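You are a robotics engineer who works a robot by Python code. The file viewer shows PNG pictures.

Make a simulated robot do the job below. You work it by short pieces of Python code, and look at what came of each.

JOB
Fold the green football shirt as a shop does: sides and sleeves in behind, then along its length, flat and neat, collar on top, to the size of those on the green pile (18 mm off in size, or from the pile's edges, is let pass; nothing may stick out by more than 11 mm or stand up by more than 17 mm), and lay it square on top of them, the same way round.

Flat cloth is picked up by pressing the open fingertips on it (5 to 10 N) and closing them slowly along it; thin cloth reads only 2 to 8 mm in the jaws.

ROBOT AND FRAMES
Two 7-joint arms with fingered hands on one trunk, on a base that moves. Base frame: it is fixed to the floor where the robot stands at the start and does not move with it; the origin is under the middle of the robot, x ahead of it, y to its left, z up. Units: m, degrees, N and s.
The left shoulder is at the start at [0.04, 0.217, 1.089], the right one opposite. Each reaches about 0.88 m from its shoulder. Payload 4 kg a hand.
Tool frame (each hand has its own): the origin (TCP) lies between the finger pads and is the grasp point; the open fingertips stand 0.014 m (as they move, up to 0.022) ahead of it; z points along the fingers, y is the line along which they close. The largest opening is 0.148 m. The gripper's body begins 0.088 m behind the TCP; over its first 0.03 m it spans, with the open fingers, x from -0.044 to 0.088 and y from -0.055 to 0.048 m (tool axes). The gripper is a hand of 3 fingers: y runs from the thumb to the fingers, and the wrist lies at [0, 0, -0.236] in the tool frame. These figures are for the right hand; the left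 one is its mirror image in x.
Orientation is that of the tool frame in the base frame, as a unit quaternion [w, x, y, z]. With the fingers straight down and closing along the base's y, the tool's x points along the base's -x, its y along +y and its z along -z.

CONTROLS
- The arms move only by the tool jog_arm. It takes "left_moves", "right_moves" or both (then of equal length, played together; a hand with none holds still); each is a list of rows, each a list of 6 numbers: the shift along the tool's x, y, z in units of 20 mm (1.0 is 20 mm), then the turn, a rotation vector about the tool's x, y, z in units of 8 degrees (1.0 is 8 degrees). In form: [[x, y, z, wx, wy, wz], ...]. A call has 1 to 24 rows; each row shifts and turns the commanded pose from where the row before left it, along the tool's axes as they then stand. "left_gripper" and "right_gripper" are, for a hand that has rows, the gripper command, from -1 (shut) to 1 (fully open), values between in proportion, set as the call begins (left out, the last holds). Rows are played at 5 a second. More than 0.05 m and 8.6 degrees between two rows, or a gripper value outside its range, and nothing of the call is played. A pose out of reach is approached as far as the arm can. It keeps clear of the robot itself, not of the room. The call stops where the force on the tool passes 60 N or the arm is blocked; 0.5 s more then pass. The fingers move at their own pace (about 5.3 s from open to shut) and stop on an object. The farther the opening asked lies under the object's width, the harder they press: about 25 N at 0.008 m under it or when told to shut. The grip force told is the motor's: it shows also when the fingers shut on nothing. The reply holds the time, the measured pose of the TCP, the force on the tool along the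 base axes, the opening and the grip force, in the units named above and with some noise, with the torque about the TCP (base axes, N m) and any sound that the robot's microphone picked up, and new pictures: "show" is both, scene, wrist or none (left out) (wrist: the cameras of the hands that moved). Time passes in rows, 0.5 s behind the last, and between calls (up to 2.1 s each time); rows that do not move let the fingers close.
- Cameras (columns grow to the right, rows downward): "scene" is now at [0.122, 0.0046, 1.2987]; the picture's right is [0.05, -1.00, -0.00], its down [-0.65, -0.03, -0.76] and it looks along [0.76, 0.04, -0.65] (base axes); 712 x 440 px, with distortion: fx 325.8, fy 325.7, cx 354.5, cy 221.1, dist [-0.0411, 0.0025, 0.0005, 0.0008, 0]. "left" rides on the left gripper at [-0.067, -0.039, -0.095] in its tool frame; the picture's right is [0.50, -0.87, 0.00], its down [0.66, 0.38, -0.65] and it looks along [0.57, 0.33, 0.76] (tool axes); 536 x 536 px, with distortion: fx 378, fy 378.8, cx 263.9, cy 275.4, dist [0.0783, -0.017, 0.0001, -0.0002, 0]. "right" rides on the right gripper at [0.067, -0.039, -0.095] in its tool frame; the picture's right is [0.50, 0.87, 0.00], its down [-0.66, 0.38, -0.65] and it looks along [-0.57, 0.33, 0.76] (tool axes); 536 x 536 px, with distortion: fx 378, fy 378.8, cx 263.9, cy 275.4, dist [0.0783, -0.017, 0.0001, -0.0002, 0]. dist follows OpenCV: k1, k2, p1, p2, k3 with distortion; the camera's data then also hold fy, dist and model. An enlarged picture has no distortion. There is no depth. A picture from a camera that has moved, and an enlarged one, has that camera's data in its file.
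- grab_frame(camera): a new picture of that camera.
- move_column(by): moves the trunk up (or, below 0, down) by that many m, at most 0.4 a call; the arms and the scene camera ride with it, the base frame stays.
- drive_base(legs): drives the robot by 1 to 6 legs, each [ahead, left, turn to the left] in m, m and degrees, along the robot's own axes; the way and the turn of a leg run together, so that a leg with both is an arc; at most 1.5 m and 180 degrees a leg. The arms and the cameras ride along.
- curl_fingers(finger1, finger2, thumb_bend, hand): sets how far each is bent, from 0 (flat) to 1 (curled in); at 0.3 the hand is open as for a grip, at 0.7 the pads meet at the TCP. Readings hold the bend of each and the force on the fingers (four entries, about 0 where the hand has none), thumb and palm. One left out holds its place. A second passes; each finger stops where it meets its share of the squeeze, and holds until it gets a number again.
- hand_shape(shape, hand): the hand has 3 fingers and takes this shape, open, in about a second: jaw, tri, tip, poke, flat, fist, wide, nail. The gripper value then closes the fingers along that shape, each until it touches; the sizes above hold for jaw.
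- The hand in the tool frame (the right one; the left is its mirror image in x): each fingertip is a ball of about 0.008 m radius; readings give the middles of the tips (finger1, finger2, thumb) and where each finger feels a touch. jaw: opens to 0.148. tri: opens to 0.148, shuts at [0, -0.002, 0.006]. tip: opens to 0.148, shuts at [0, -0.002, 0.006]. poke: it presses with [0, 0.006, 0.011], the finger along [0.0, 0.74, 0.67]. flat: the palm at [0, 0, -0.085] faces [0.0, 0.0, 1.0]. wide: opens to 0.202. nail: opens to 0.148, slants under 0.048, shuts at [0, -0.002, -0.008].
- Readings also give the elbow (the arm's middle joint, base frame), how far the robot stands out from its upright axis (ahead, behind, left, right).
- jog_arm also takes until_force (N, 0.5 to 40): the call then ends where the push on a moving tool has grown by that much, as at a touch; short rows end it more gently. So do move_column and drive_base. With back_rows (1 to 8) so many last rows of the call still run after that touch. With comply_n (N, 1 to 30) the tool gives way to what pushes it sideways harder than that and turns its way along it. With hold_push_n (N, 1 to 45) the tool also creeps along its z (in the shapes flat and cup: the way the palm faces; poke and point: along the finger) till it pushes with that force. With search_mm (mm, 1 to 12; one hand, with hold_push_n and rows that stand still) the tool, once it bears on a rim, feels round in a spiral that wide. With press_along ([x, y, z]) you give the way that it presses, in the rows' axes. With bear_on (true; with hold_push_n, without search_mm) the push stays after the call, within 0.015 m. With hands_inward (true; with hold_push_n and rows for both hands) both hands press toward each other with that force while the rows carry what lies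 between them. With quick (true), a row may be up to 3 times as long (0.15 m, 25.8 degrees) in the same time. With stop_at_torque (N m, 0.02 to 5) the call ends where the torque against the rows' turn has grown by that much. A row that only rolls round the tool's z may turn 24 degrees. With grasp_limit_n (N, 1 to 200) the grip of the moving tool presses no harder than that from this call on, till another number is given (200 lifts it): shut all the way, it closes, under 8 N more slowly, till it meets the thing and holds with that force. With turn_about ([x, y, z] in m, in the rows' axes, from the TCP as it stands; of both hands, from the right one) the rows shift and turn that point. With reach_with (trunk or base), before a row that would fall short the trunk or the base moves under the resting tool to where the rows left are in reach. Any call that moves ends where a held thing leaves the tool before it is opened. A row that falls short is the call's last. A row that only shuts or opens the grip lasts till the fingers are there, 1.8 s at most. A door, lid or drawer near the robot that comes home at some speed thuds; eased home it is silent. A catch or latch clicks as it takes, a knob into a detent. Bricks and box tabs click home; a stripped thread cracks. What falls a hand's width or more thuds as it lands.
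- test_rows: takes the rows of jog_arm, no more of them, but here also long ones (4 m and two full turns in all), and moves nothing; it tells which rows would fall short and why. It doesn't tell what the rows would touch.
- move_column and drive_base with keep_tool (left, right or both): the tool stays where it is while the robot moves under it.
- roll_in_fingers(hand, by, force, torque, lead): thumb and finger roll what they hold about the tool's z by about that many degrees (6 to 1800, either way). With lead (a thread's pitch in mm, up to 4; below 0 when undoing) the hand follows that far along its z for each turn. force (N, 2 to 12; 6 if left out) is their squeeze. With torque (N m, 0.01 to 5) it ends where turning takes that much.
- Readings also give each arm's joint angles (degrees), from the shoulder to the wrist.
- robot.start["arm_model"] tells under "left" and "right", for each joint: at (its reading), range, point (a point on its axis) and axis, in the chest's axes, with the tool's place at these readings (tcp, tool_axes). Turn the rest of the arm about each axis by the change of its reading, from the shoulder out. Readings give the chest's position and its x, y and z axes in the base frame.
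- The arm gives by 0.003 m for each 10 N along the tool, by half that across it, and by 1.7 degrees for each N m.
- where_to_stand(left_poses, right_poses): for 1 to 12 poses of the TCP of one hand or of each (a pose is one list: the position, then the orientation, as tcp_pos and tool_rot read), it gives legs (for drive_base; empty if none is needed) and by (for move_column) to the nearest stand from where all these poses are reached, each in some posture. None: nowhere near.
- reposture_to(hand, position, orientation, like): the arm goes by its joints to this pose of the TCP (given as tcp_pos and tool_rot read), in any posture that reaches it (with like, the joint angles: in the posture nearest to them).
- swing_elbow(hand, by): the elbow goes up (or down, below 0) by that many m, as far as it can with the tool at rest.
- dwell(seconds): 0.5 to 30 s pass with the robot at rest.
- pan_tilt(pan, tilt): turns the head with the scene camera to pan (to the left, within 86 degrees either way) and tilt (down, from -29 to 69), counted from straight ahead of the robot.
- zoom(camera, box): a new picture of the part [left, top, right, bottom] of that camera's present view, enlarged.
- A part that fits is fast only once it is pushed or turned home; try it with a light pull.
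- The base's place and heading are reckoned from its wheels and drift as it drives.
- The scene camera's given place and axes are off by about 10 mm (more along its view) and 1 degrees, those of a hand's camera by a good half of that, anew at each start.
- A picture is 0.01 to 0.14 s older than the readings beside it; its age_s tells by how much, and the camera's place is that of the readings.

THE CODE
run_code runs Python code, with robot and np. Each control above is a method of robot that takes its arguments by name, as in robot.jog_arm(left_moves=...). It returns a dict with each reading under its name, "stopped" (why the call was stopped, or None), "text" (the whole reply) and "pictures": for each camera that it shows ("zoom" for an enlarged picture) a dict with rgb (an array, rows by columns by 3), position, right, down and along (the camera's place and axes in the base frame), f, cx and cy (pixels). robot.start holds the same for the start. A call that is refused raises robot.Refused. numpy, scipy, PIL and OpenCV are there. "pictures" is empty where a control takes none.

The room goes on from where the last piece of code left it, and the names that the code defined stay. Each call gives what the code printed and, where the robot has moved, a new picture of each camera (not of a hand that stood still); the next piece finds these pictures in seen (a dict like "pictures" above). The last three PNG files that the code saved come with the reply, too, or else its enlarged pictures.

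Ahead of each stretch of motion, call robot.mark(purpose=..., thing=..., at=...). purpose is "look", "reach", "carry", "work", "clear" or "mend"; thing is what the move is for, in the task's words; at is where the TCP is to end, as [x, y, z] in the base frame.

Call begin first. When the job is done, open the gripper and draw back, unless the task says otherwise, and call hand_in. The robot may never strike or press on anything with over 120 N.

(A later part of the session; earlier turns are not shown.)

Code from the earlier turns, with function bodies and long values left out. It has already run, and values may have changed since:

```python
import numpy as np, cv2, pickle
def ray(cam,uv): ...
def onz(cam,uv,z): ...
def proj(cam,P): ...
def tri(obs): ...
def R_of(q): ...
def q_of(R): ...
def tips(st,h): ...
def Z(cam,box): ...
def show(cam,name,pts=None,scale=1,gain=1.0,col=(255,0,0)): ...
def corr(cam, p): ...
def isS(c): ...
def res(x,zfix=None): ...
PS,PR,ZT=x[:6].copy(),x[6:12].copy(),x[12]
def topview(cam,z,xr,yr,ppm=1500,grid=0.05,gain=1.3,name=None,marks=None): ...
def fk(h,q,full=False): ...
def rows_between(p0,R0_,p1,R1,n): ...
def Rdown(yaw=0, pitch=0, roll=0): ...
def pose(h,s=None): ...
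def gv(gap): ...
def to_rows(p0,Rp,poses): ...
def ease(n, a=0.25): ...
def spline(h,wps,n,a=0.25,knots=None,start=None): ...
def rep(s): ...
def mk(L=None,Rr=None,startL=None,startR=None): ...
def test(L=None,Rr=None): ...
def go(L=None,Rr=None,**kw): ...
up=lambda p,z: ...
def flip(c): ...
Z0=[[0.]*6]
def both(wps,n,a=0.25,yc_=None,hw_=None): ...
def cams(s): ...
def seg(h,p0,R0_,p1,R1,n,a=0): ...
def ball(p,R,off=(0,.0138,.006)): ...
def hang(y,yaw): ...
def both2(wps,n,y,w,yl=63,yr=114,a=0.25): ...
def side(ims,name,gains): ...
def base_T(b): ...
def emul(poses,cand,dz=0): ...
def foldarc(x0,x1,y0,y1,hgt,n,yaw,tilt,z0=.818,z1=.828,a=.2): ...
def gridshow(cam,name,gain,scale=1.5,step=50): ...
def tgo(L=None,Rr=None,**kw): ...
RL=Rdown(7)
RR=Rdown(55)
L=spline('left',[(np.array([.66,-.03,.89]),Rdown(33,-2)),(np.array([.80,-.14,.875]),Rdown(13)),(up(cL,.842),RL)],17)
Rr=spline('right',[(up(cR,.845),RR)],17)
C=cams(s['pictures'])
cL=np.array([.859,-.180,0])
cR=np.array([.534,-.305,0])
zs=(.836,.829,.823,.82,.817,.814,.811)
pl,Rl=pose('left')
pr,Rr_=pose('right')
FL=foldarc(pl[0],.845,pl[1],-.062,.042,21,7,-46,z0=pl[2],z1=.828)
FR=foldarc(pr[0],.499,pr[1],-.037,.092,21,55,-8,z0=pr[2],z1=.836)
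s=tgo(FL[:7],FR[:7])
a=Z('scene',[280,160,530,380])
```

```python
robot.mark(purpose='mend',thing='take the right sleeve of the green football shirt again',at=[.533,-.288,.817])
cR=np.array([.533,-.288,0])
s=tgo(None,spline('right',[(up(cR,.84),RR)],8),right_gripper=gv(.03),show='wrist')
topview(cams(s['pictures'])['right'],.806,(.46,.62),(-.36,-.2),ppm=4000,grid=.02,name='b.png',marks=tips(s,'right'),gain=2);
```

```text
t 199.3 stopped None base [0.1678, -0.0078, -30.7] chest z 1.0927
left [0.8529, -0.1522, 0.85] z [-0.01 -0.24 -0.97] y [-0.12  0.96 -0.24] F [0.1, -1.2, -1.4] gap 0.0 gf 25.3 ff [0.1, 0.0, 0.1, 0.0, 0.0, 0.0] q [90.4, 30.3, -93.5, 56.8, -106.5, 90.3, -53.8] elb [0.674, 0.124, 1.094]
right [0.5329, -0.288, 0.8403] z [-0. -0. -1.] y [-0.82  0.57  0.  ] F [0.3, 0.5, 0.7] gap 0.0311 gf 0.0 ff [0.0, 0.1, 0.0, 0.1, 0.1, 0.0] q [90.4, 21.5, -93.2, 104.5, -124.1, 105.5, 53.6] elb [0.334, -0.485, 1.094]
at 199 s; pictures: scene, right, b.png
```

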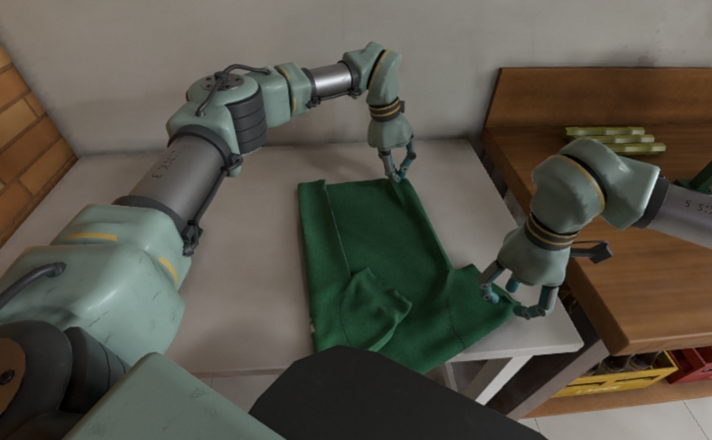

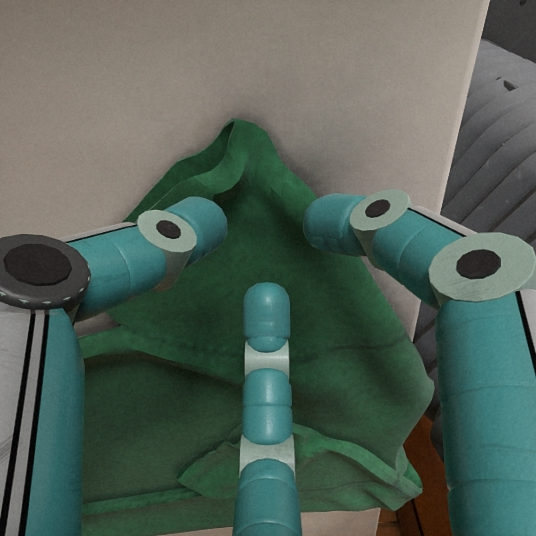

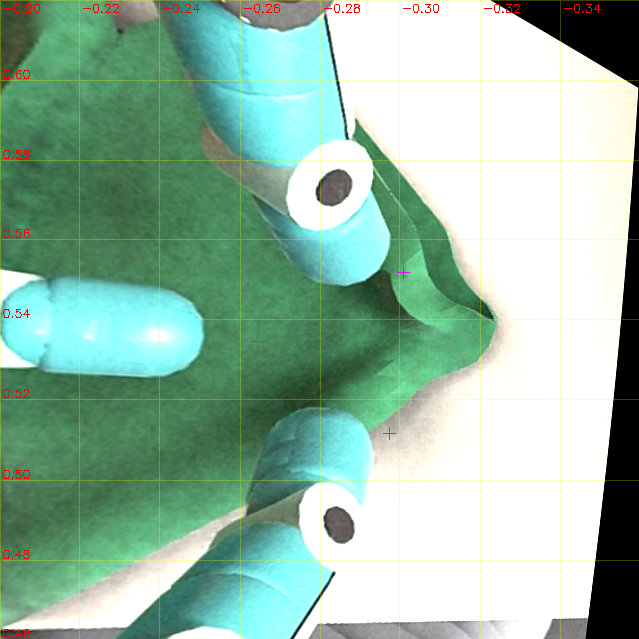

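```python
cR=np.array([.536,-.285,0])
s=tgo(None,[(up(cR,z),RR) for z in zs[1:]],until_force=4.5)
s=rep(robot.jog_arm(right_moves=Z0*8,right_gripper=-1,hold_push_n=6.5))
robot.mark(purpose='work',thing='fold the right side and sleeve of the green football shirt in',at=[.505,-.055,.835])
pr,Rr_=pose('right')
FR=foldarc(pr[0],.505,pr[1],-.055,.082,21,55,-8,z0=pr[2],z1=.836)
s=tgo(None,FR[:7])
a=Z('scene',[280,160,530,380]);show(a,'a.png',gain=2,scale=1.5)
```

```text
t 201.5 stopped stopped in row 6 (right hand): the force on the tool changed by as much as was asked; the commanded pose now lies on the row's line, as far along as the tool got base [0.1678, -0.0078, -30.7] chest z 1.0927
left [0.8527, -0.1525, 0.8498] z [-0.01 -0.24 -0.97] y [-0.12  0.96 -0.24] F [-0.1, -1.4, -1.2] gap 0.0 gf 25.3 ff [0.0, 0.0, 0.1, 0.0, 0.0, 0.0] q [90.4, 30.3, -93.5, 56.7, -106.5, 90.3, -53.9] elb [0.674, 0.124, 1.094]
right [0.537, -0.2847, 0.817] z [ 0.  0. -1.] y [-0.82  0.58 -0.  ] F [0.1, -0.2, 3.3] gap 0.0286 gf 0.1 ff [0.1, 0.0, 0.0, 0.0, 0.0, 0.1] q [87.7, 20.9, -94.0, 103.4, -125.9, 103.5, 54.8] elb [0.337, -0.482, 1.077]
t 204.7 stopped None base [0.1678, -0.0078, -30.7] chest z 1.0927
left [0.8527, -0.1522, 0.8501] z [-0.01 -0.24 -0.97] y [-0.12  0.96 -0.24] F [-0.3, -1.6, -1.1] gap 0.0 gf 25.3 ff [0.0, 0.0, 0.0, 0.1, 0.0, 0.0] q [90.4, 30.3, -93.5, 56.7, -106.5, 90.3, -53.9] elb [0.674, 0.124, 1.094]
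right [0.5367, -0.2854, 0.8173] z [ 0.01  0.   -1.  ] y [-0.82  0.58 -0.01] F [1.2, -0.3, 6.9] gap 0.0 gf 25.2 ff [0.0, 0.0, 0.0, 0.0, 0.1, 0.1] q [87.7, 21.1, -93.9, 103.7, -126.0, 103.3, 54.9] elb [0.336, -0.483, 1.077]
t 206.7 stopped None base [0.1678, -0.0078, -30.7] chest z 1.0927
left [0.8531, -0.152, 0.85] z [-0.01 -0.24 -0.97] y [-0.12  0.96 -0.24] F [-0.2, -1.3, -1.3] gap 0.0 gf 24.9 ff [0.1, 0.0, 0.1, 0.1, 0.1, 0.0] q [90.4, 30.3, -93.5, 56.7, -106.5, 90.3, -53.9] elb [0.674, 0.124, 1.094]
right [0.5296, -0.2359, 0.8855] z [-0.   -0.04 -1.  ] y [-0.82  0.57 -0.02] F [0.8, -0.6, 0.3] gap 0.0 gf 25.1 ff [0.1, 0.1, 0.1, 0.0, 0.0, 0.1] q [95.5, 14.5, -91.1, 106.4, -122.1, 110.9, 59.8] elb [0.364, -0.452, 1.127]
at 207 s; pictures: scene, right, a.png
```

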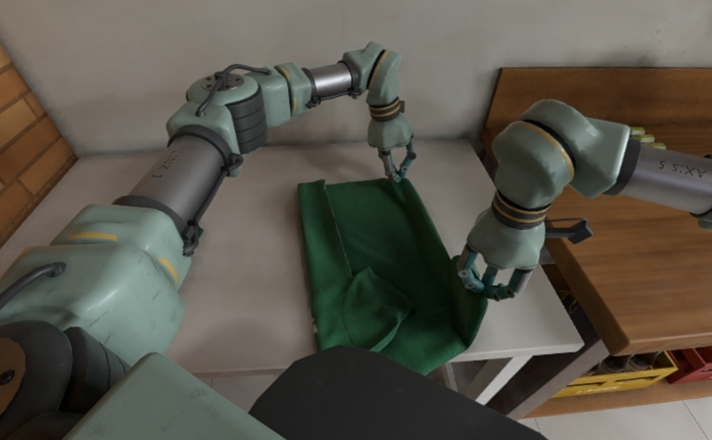

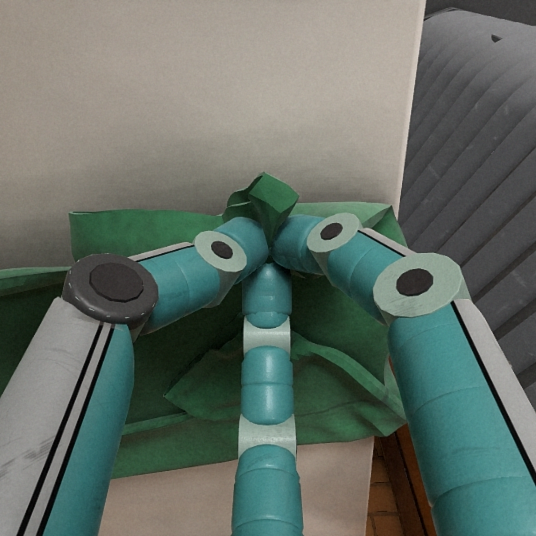

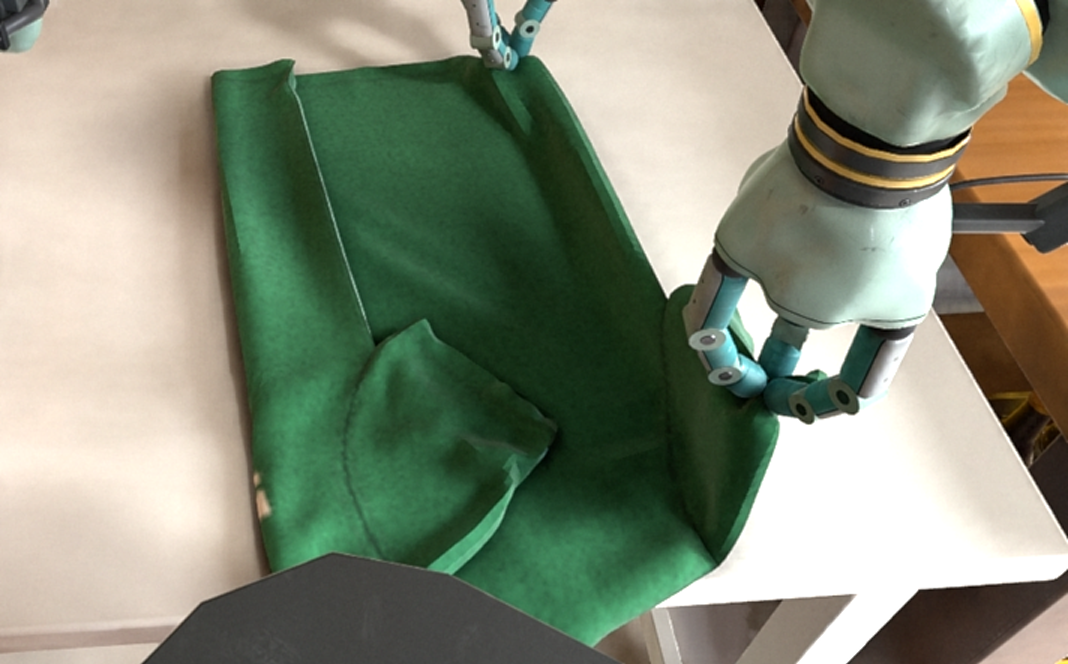

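```python
s=tgo(FL[7:],FR[7:])
a=Z('scene',[270,160,520,380]);show(a,'a.png',gain=2,scale=1.5)
topview(corr(a,PS),.810,(.44,.92),(-.22,.14),ppm=2200,name='b.png',gain=1.7,grid=.02)
c=robot.grab_frame(camera='left')['pictures']['left']
topview(c,.808,(.6,.94),(-.2,.06),ppm=2800,grid=.02,name='c.png',gain=4.5);
```

```text
t 210.7 stopped None base [0.1678, -0.0078, -30.7] chest z 1.095
left [0.8443, -0.0611, 0.8278] z [-0.   -0.72 -0.69] y [-0.12  0.69 -0.72] F [0.4, -2.0, -2.6] gap 0.0 gf 25.3 ff [0.1, 0.0, 0.0, 0.0, 0.0, 0.1] q [67.4, 57.1, -71.8, 77.3, -83.2, 62.9, -63.6] elb [0.638, 0.3, 1.019]
right [0.5051, -0.0546, 0.8359] z [ 0.   -0.13 -0.99] y [-0.82  0.57 -0.08] F [1.4, -0.1, 0.7] gap 0.0 gf 25.0 ff [0.0, 0.0, 0.0, 0.0, 0.0, 0.1] q [90.0, -13.2, -94.4, 102.4, -129.6, 114.1, 82.2] elb [0.445, -0.296, 1.094]
at 211 s; pictures: scene, right, left, a.png, b.png, c.png
```

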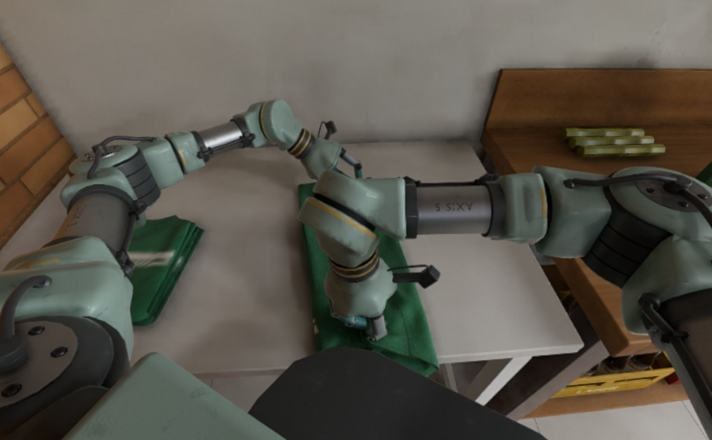

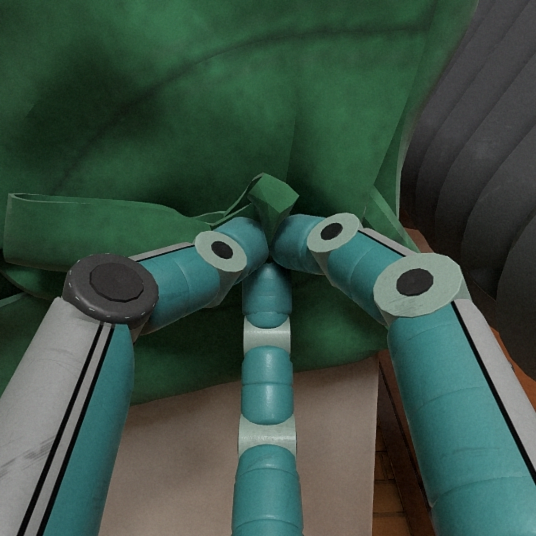

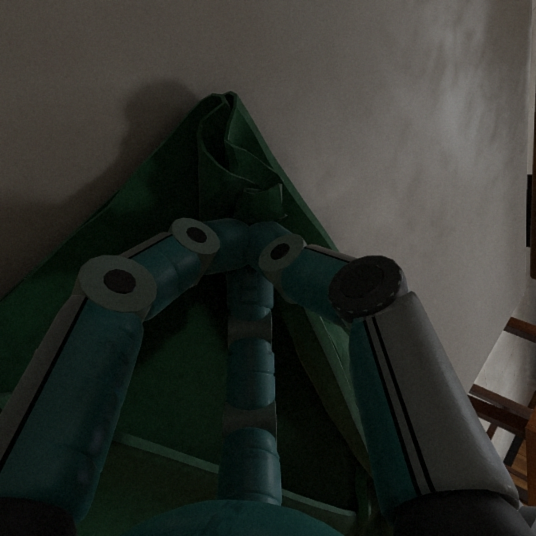

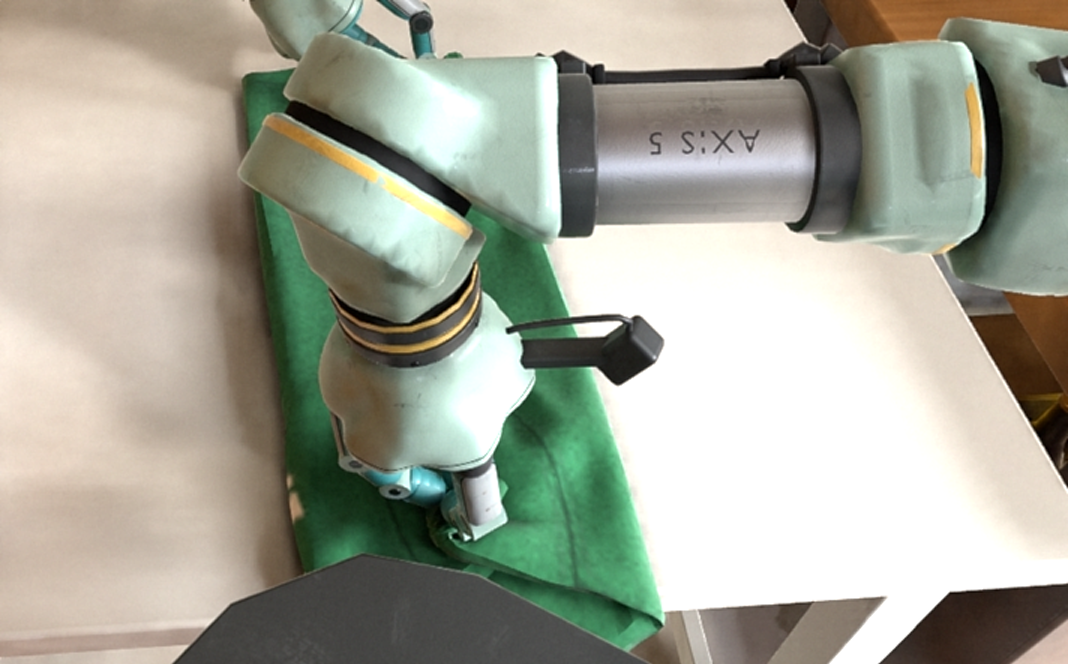

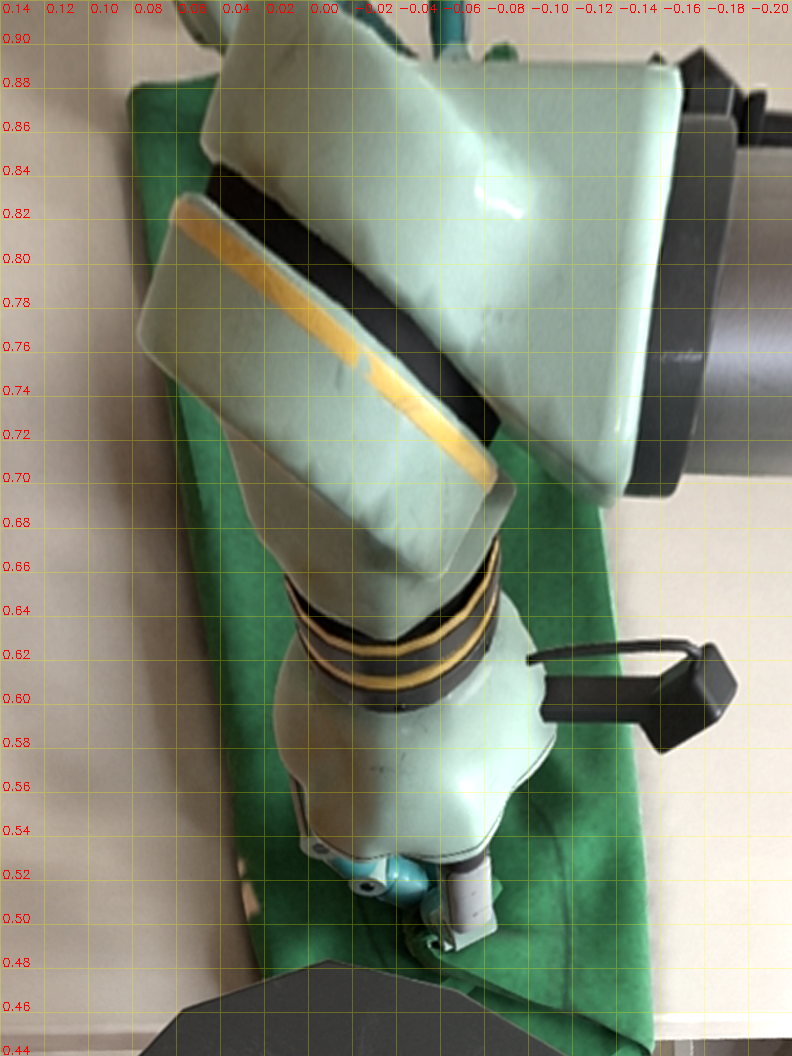

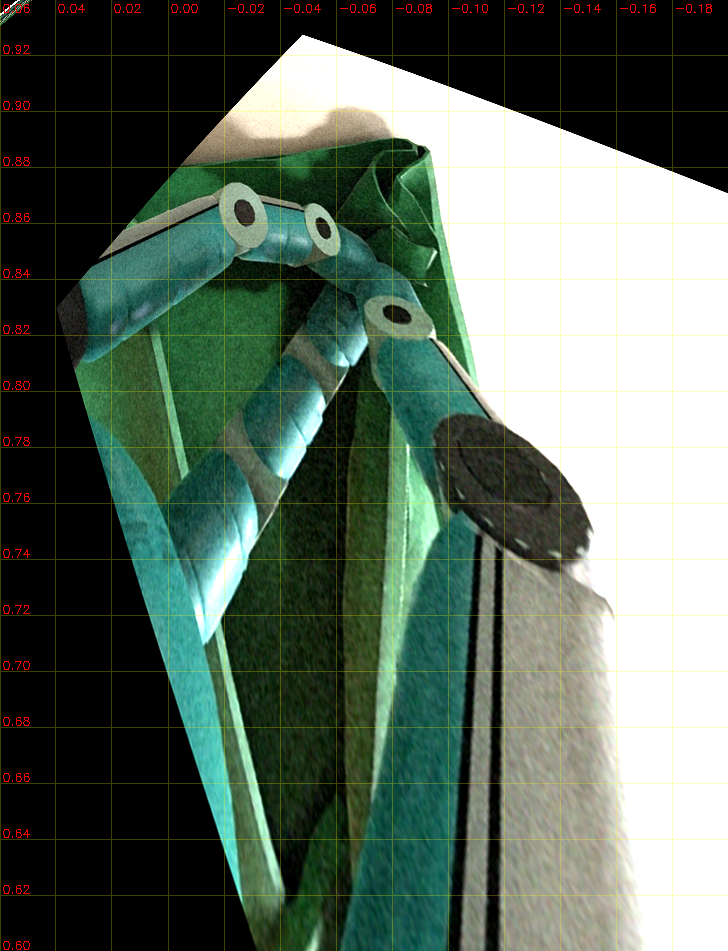

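```python
c=Z('left',[150,70,330,250]);show(c,'a.png',gain=6,scale=1.6)
d=Z('left',[60,200,400,536]);show(d,'b.png',gain=6.5,scale=1.6)
e=Z('right',[0,0,536,536]);show(e,'c.png',gain=2,scale=1.6)
```

```text
at 211 s; pictures: a.png, b.png, c.png
```

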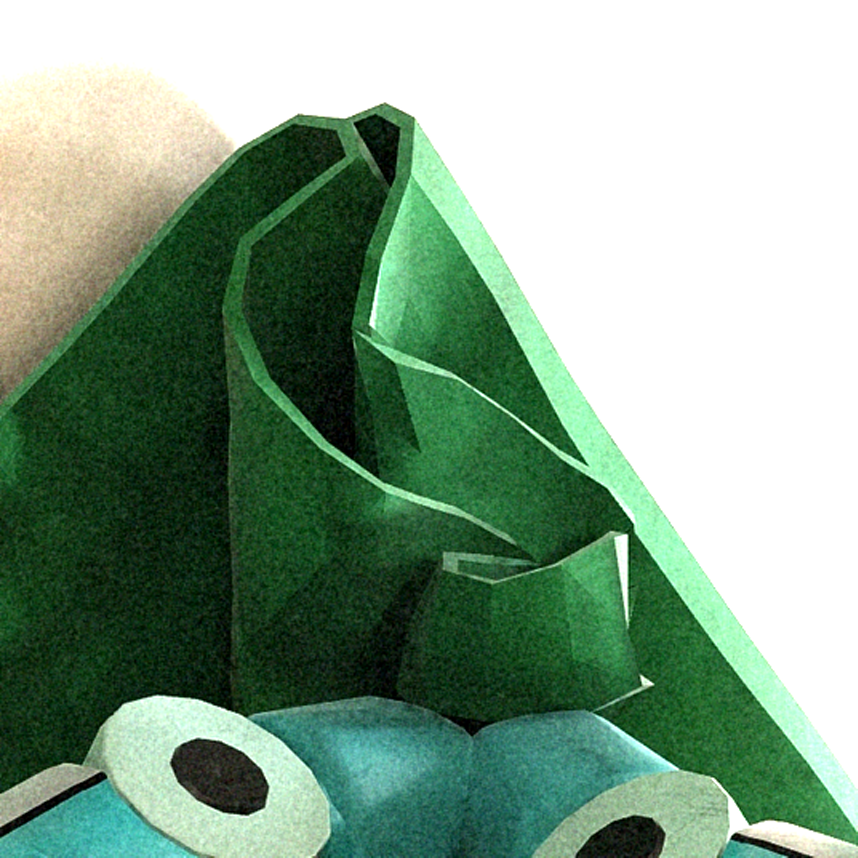

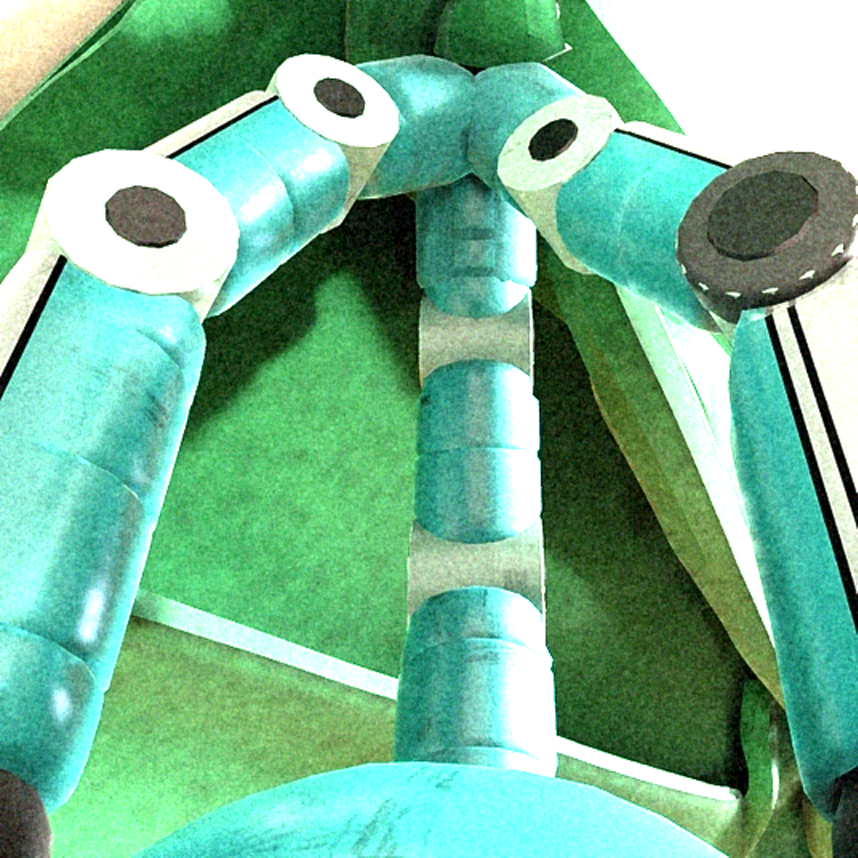

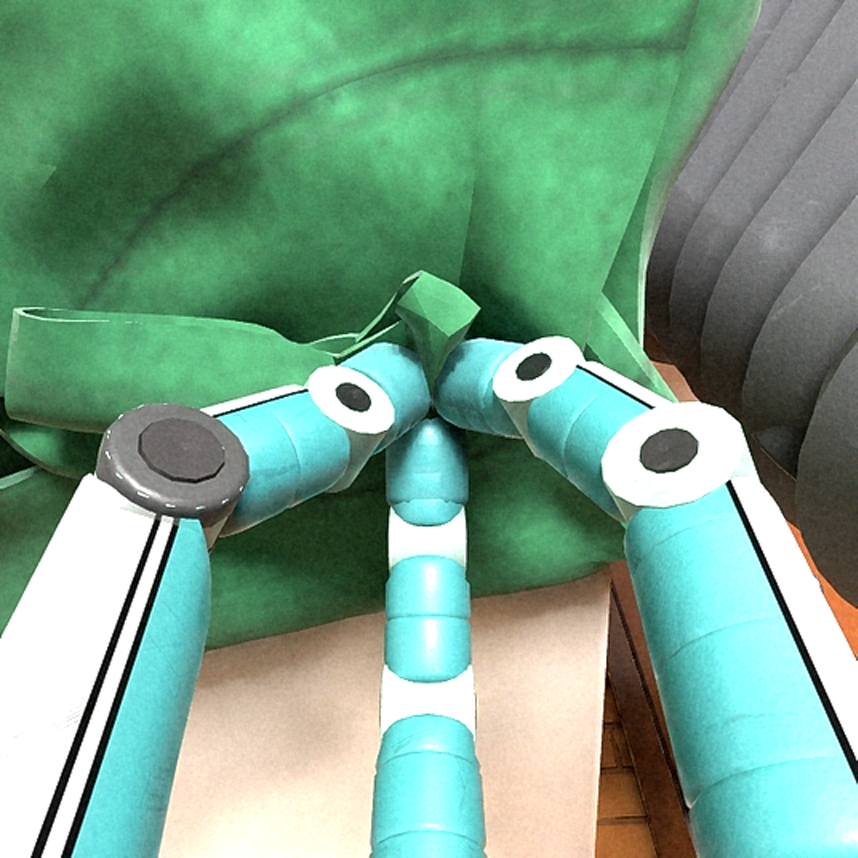

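```python
robot.mark(purpose='mend',thing='reopen the right side fold of the green football shirt, which ran too far in',at=[.533,-.27,.835])
def arc2(h,p1,hgt,n,yaw,t0,t1,a=.2,pw=1.0):
    p0,_=pose(h);p1=np.array(p1,float);out=[]
    for f in ease(n,a):
        out.append((p0+(p1-p0)*f+[0,0,hgt*np.sin(np.pi*f)**pw],Rdown(yaw,0,t0+(t1-t0)*f)))
    return out
L=arc2('left',[.857,-.176,.826],.018,17,7,-46,-8);Rr=arc2('right',[.534,-.277,.832],.04,17,55,-8,0)
s=tgo(L,Rr)
a=Z('scene',[270,160,520,380]);show(a,'a.png',gain=2,scale=1.5)
topview(corr(a,PS),.810,(.44,.92),(-.3,.14),ppm=2000,name='b.png',gain=1.7,grid=.02);
```

```text
t 215.4 stopped None base [0.1678, -0.0078, -30.7] chest z 1.0884
left [0.8588, -0.177, 0.8261] z [ 0.01 -0.14 -0.99] y [-0.12  0.98 -0.14] F [0.0, -0.5, -0.2] gap 0.0 gf 24.6 ff [0.1, 0.0, 0.0, 0.0, 0.0, 0.0] q [90.1, 20.6, -97.7, 43.5, -107.8, 93.1, -57.8] elb [0.663, 0.063, 1.086]
right [0.5335, -0.2782, 0.8329] z [ 0.   -0.01 -1.  ] y [-0.82  0.57 -0.01] F [0.9, 0.3, 0.3] gap 0.0 gf 25.1 ff [0.0, 0.0, 0.0, 0.0, 0.0, 0.1] q [90.2, 20.4, -93.5, 105.0, -124.5, 105.0, 55.7] elb [0.34, -0.48, 1.089]
at 215 s; pictures: scene, right, left, a.png, b.png
```

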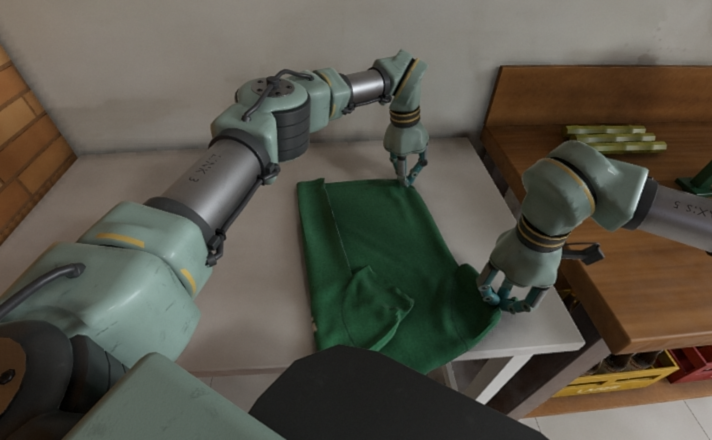

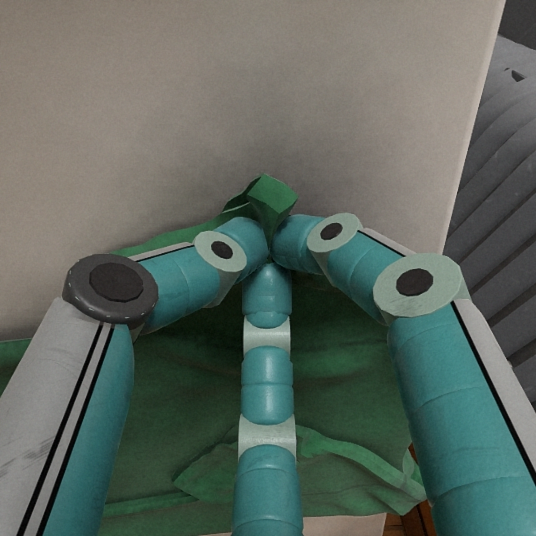

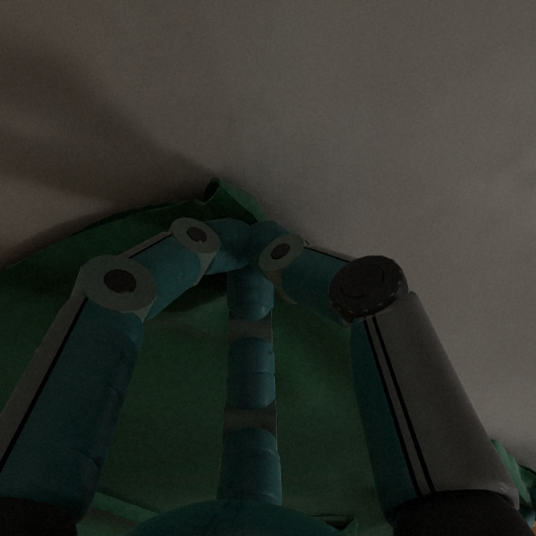

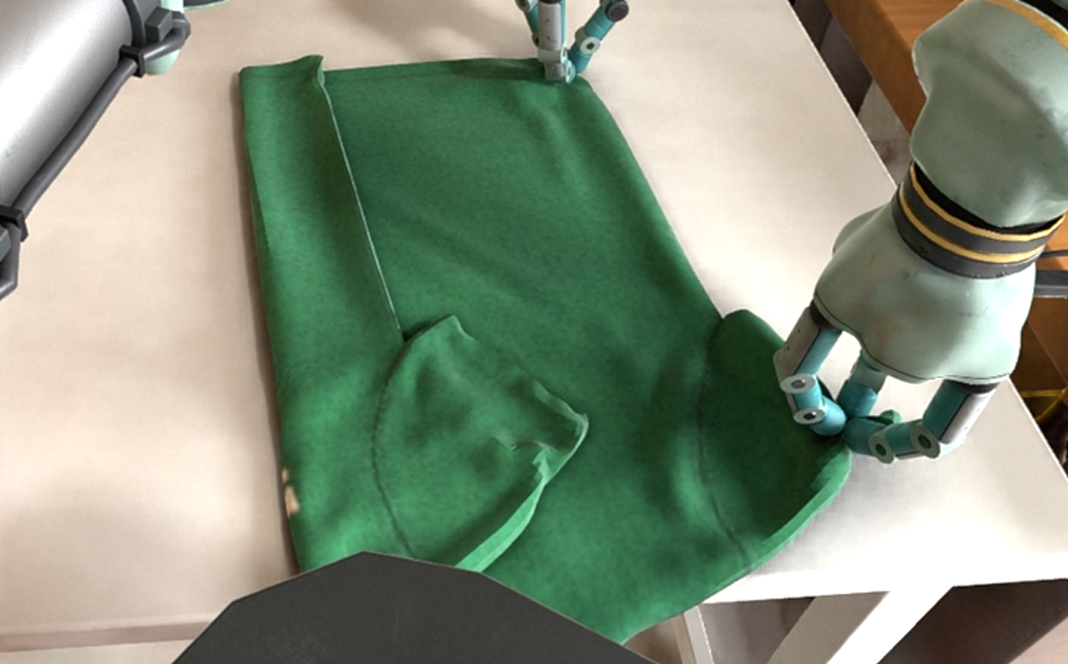

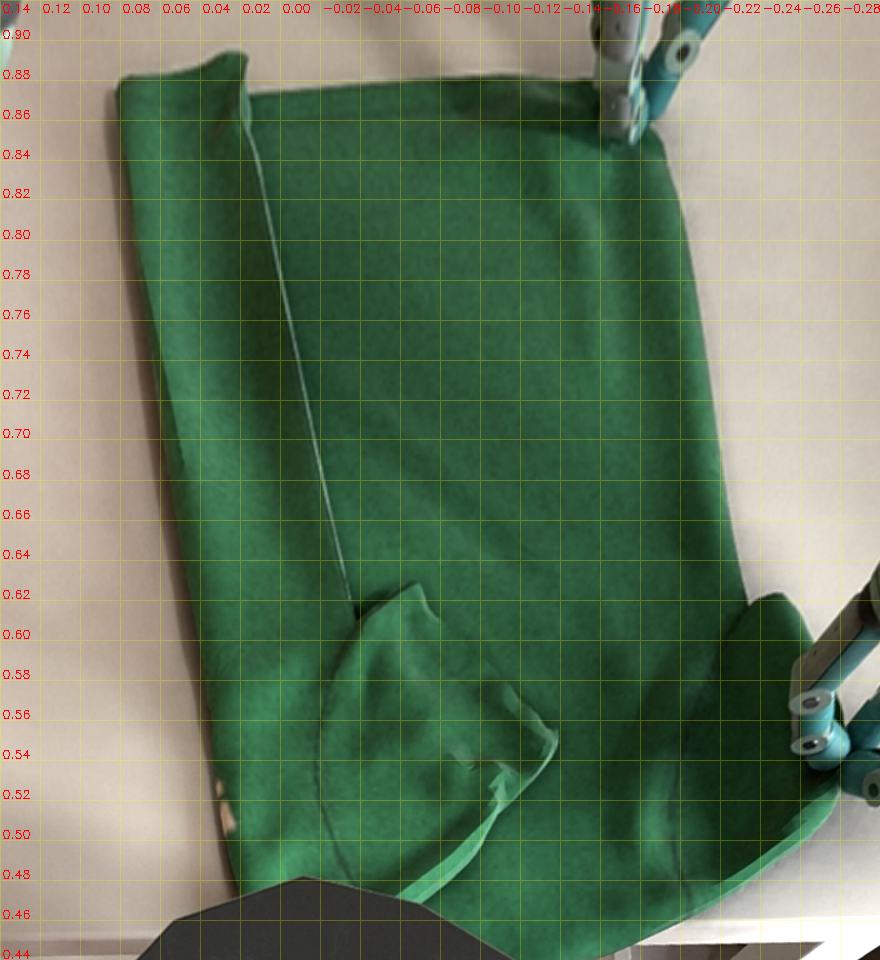

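```python
robot.mark(purpose='work',thing='fold the right side and sleeve of the green football shirt in',at=[.507,-.08,.833])
pl,_=pose('left');pr,_=pose('right')
FL=[(p,Rdown(7,0,-8-38*f)) for (p,_),f in zip(foldarc(pl[0],.846,pl[1],-.084,.018,17,7,0,z0=pl[2],z1=.828),ease(17,.2))]
FR=foldarc(pr[0],.509,pr[1],-.098,.038,17,55,-5,z0=pr[2],z1=.838)
s=tgo(FL,FR)
a=Z('scene',[270,160,520,380]);show(a,'a.png',gain=2,scale=1.5)
topview(corr(a,PS),.810,(.44,.92),(-.22,.14),ppm=2200,name='b.png',gain=1.7,grid=.02)
c=robot.grab_frame(camera='left')['pictures']['left']
topview(c,.806,(.6,.94),(-.2,.06),ppm=2800,grid=.02,name='c.png',gain=4.5);
```

```text
t 219.3 stopped None base [0.1678, -0.0078, -30.7] chest z 1.0885
left [0.8446, -0.0834, 0.8286] z [-0.   -0.72 -0.7 ] y [-0.13  0.69 -0.71] F [0.2, -2.9, -2.4] gap 0.0 gf 25.1 ff [0.0, 0.0, 0.0, 0.0, 0.1, 0.1] q [69.0, 54.6, -72.1, 77.0, -85.5, 63.2, -60.1] elb [0.645, 0.285, 1.014]
right [0.5099, -0.0974, 0.8383] z [-0.01 -0.08 -1.  ] y [-0.82  0.57 -0.04] F [1.0, 0.1, 0.5] gap 0.0 gf 25.0 ff [0.0, 0.0, 0.1, 0.1, 0.1, 0.0] q [90.6, -5.1, -93.1, 106.0, -127.4, 111.6, 79.1] elb [0.429, -0.346, 1.091]
at 219 s; pictures: scene, right, left, a.png, b.png, c.png
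```

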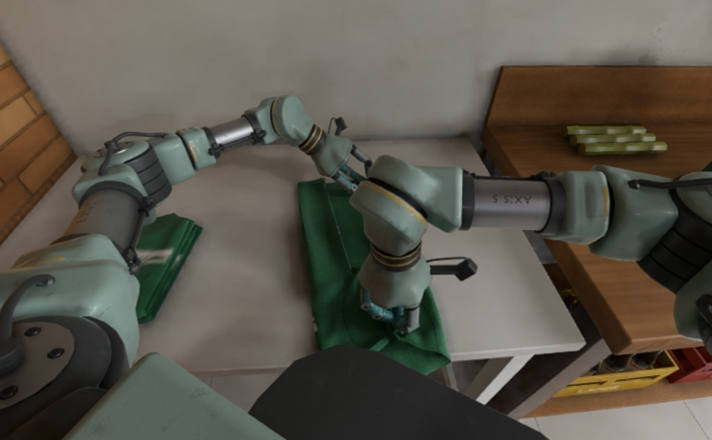

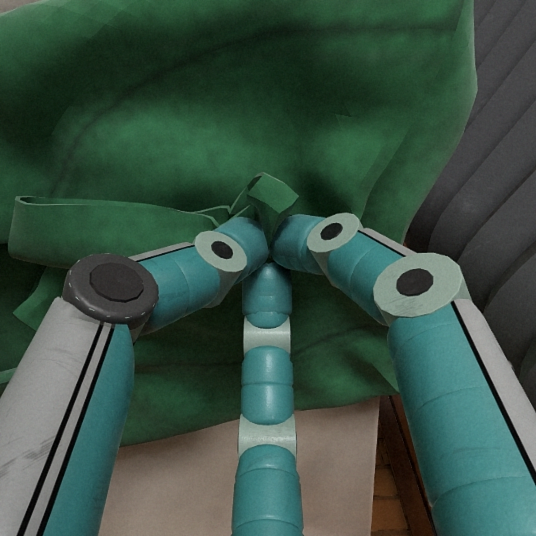

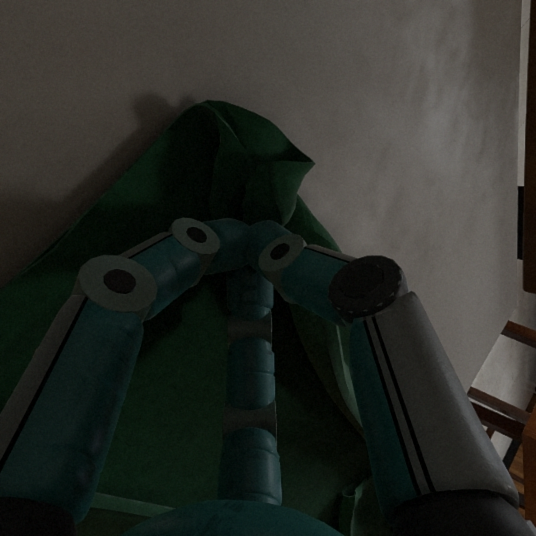

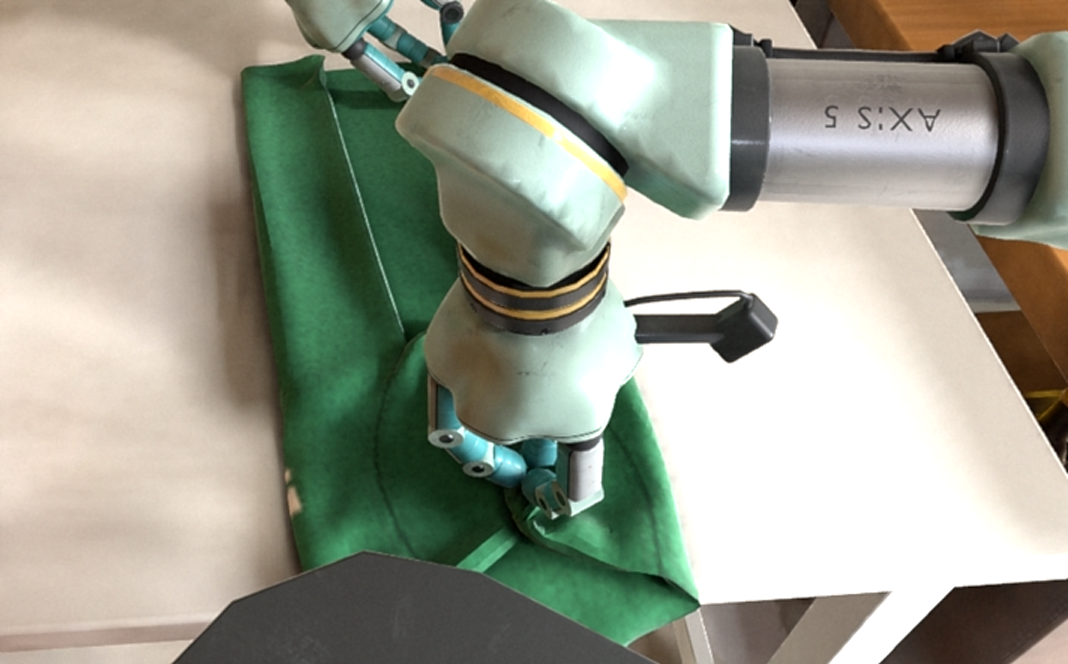

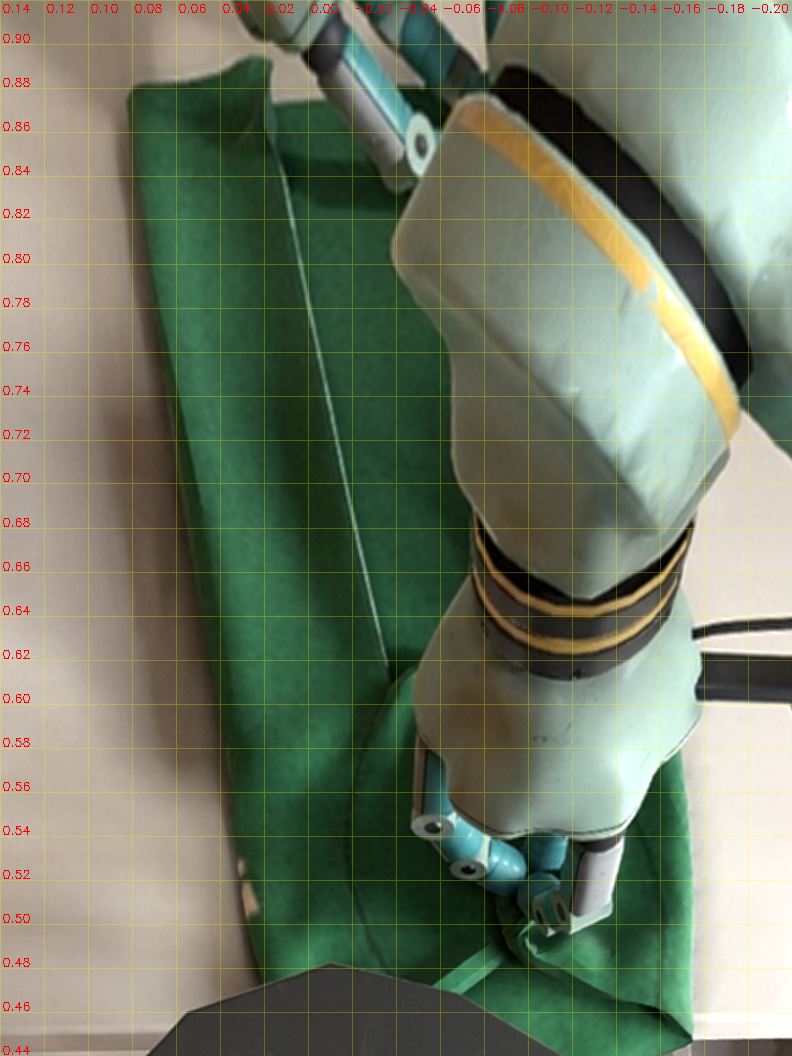

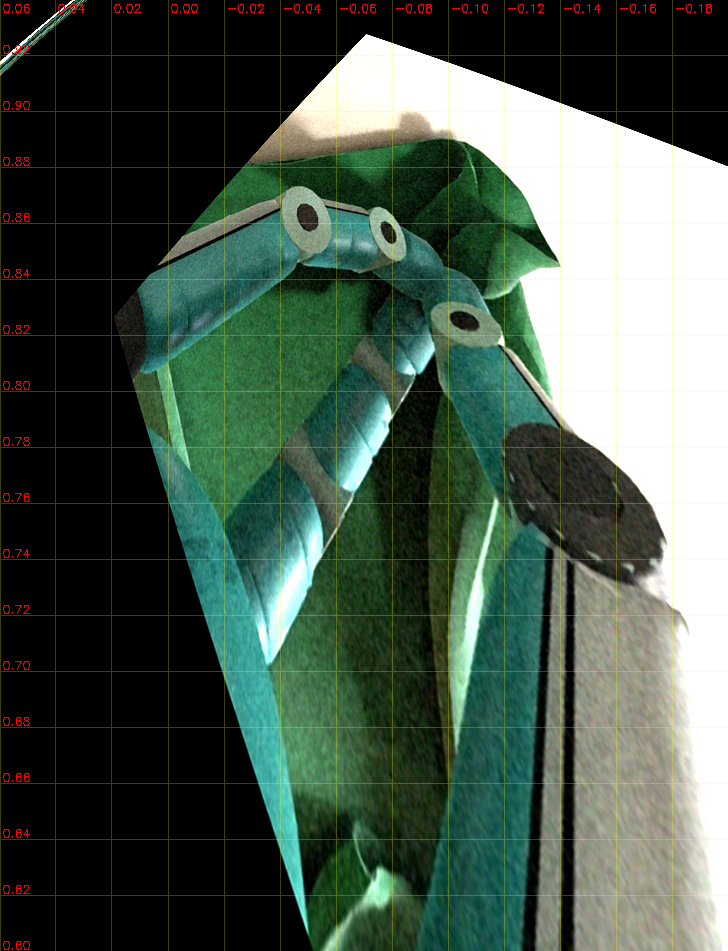

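```python
L=spline('left',[(np.array([.845,-.071,.826]),Rdown(7,0,-48))],4,a=0);Rr=spline('right',[(np.array([.507,-.084,.834]),Rdown(55,0,-5))],4,a=0)
s=tgo(L,Rr)
a=Z('scene',[270,160,520,380])
topview(corr(a,PS),.810,(.44,.92),(-.22,.14),ppm=2200,name='a.png',gain=1.7,grid=.02)
robot.mark(purpose='clear',thing='right side of the green football shirt',at=[.55,-.15,.90])
pl,Rl=pose('left');pr,Rr_=pose('right')
L=[(pl+[0,.002*i,.001*i],Rl) for i in (1,2,3)];L+=spline('left',[(pl+[0,.028,.005],Rdown(7,0,-43)),(pl+[0,.035,.035],Rdown(12,0,-33)),(np.array([.835,-.03,.895]),Rdown(20,0,-12))],15,start=L[-1])
Rr=[(pr+[0,.002*i,0],Rr_) for i in (1,2,3)];Rr+=spline('right',[(pr+[0,.045,-.002],Rdown(55,0,0)),(pr+[.002,.052,.03],Rdown(55,0,2)),(np.array([.535,-.16,.91]),Rdown(65))],15,start=Rr[-1])
s=tgo(L,Rr,left_gripper=gv(.026),right_gripper=gv(.026))
a=Z('scene',[270,160,520,380]);show(a,'b.png',gain=2,scale=1.5)
c=Z('left',[100,0,500,400]);show(c,'c.png',gain=5,scale=1.5)
```

```text
t 221.2 stopped None base [0.1678, -0.0078, -30.7] chest z 1.0885
left [0.8456, -0.0718, 0.8255] z [ 0.   -0.74 -0.67] y [-0.12  0.66 -0.74] F [0.2, -2.6, -2.9] gap 0.0 gf 25.3 ff [0.0, 0.1, 0.0, 0.1, 0.0, 0.0] q [66.5, 56.2, -70.2, 77.2, -82.6, 61.8, -63.5] elb [0.639, 0.296, 1.008]
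right [0.5065, -0.0838, 0.8341] z [ 0.   -0.09 -1.  ] y [-0.82  0.57 -0.05] F [0.9, -0.4, 0.8] gap 0.0 gf 25.5 ff [0.1, 0.0, 0.1, 0.0, 0.1, 0.1] q [90.3, -7.3, -93.6, 105.9, -128.2, 111.7, 80.6] elb [0.434, -0.333, 1.089]
t 225.5 stopped None base [0.1678, -0.0078, -30.7] chest z 1.0889
left [0.8351, -0.0296, 0.8953] z [ 0.   -0.21 -0.98] y [-0.34  0.92 -0.2 ] F [0.1, -1.0, -1.1] gap 0.0273 gf 0.0 ff [0.1, 0.0, 0.0, 0.0, 0.1, 0.0] q [95.3, 49.3, -91.5, 78.4, -111.8, 99.3, -40.8] elb [0.664, 0.245, 1.113]
right [0.5349, -0.1602, 0.9099] z [ 0. -0. -1.] y [-0.91  0.42 -0.  ] F [0.3, 0.7, 0.6] gap 0.0259 gf 0.0 ff [0.1, 0.0, 0.0, 0.0, 0.0, 0.0] q [97.2, 5.5, -87.3, 104.0, -119.0, 111.5, 56.8] elb [0.397, -0.405, 1.137]
at 226 s; pictures: scene, right, left, a.png, b.png, c.png
```

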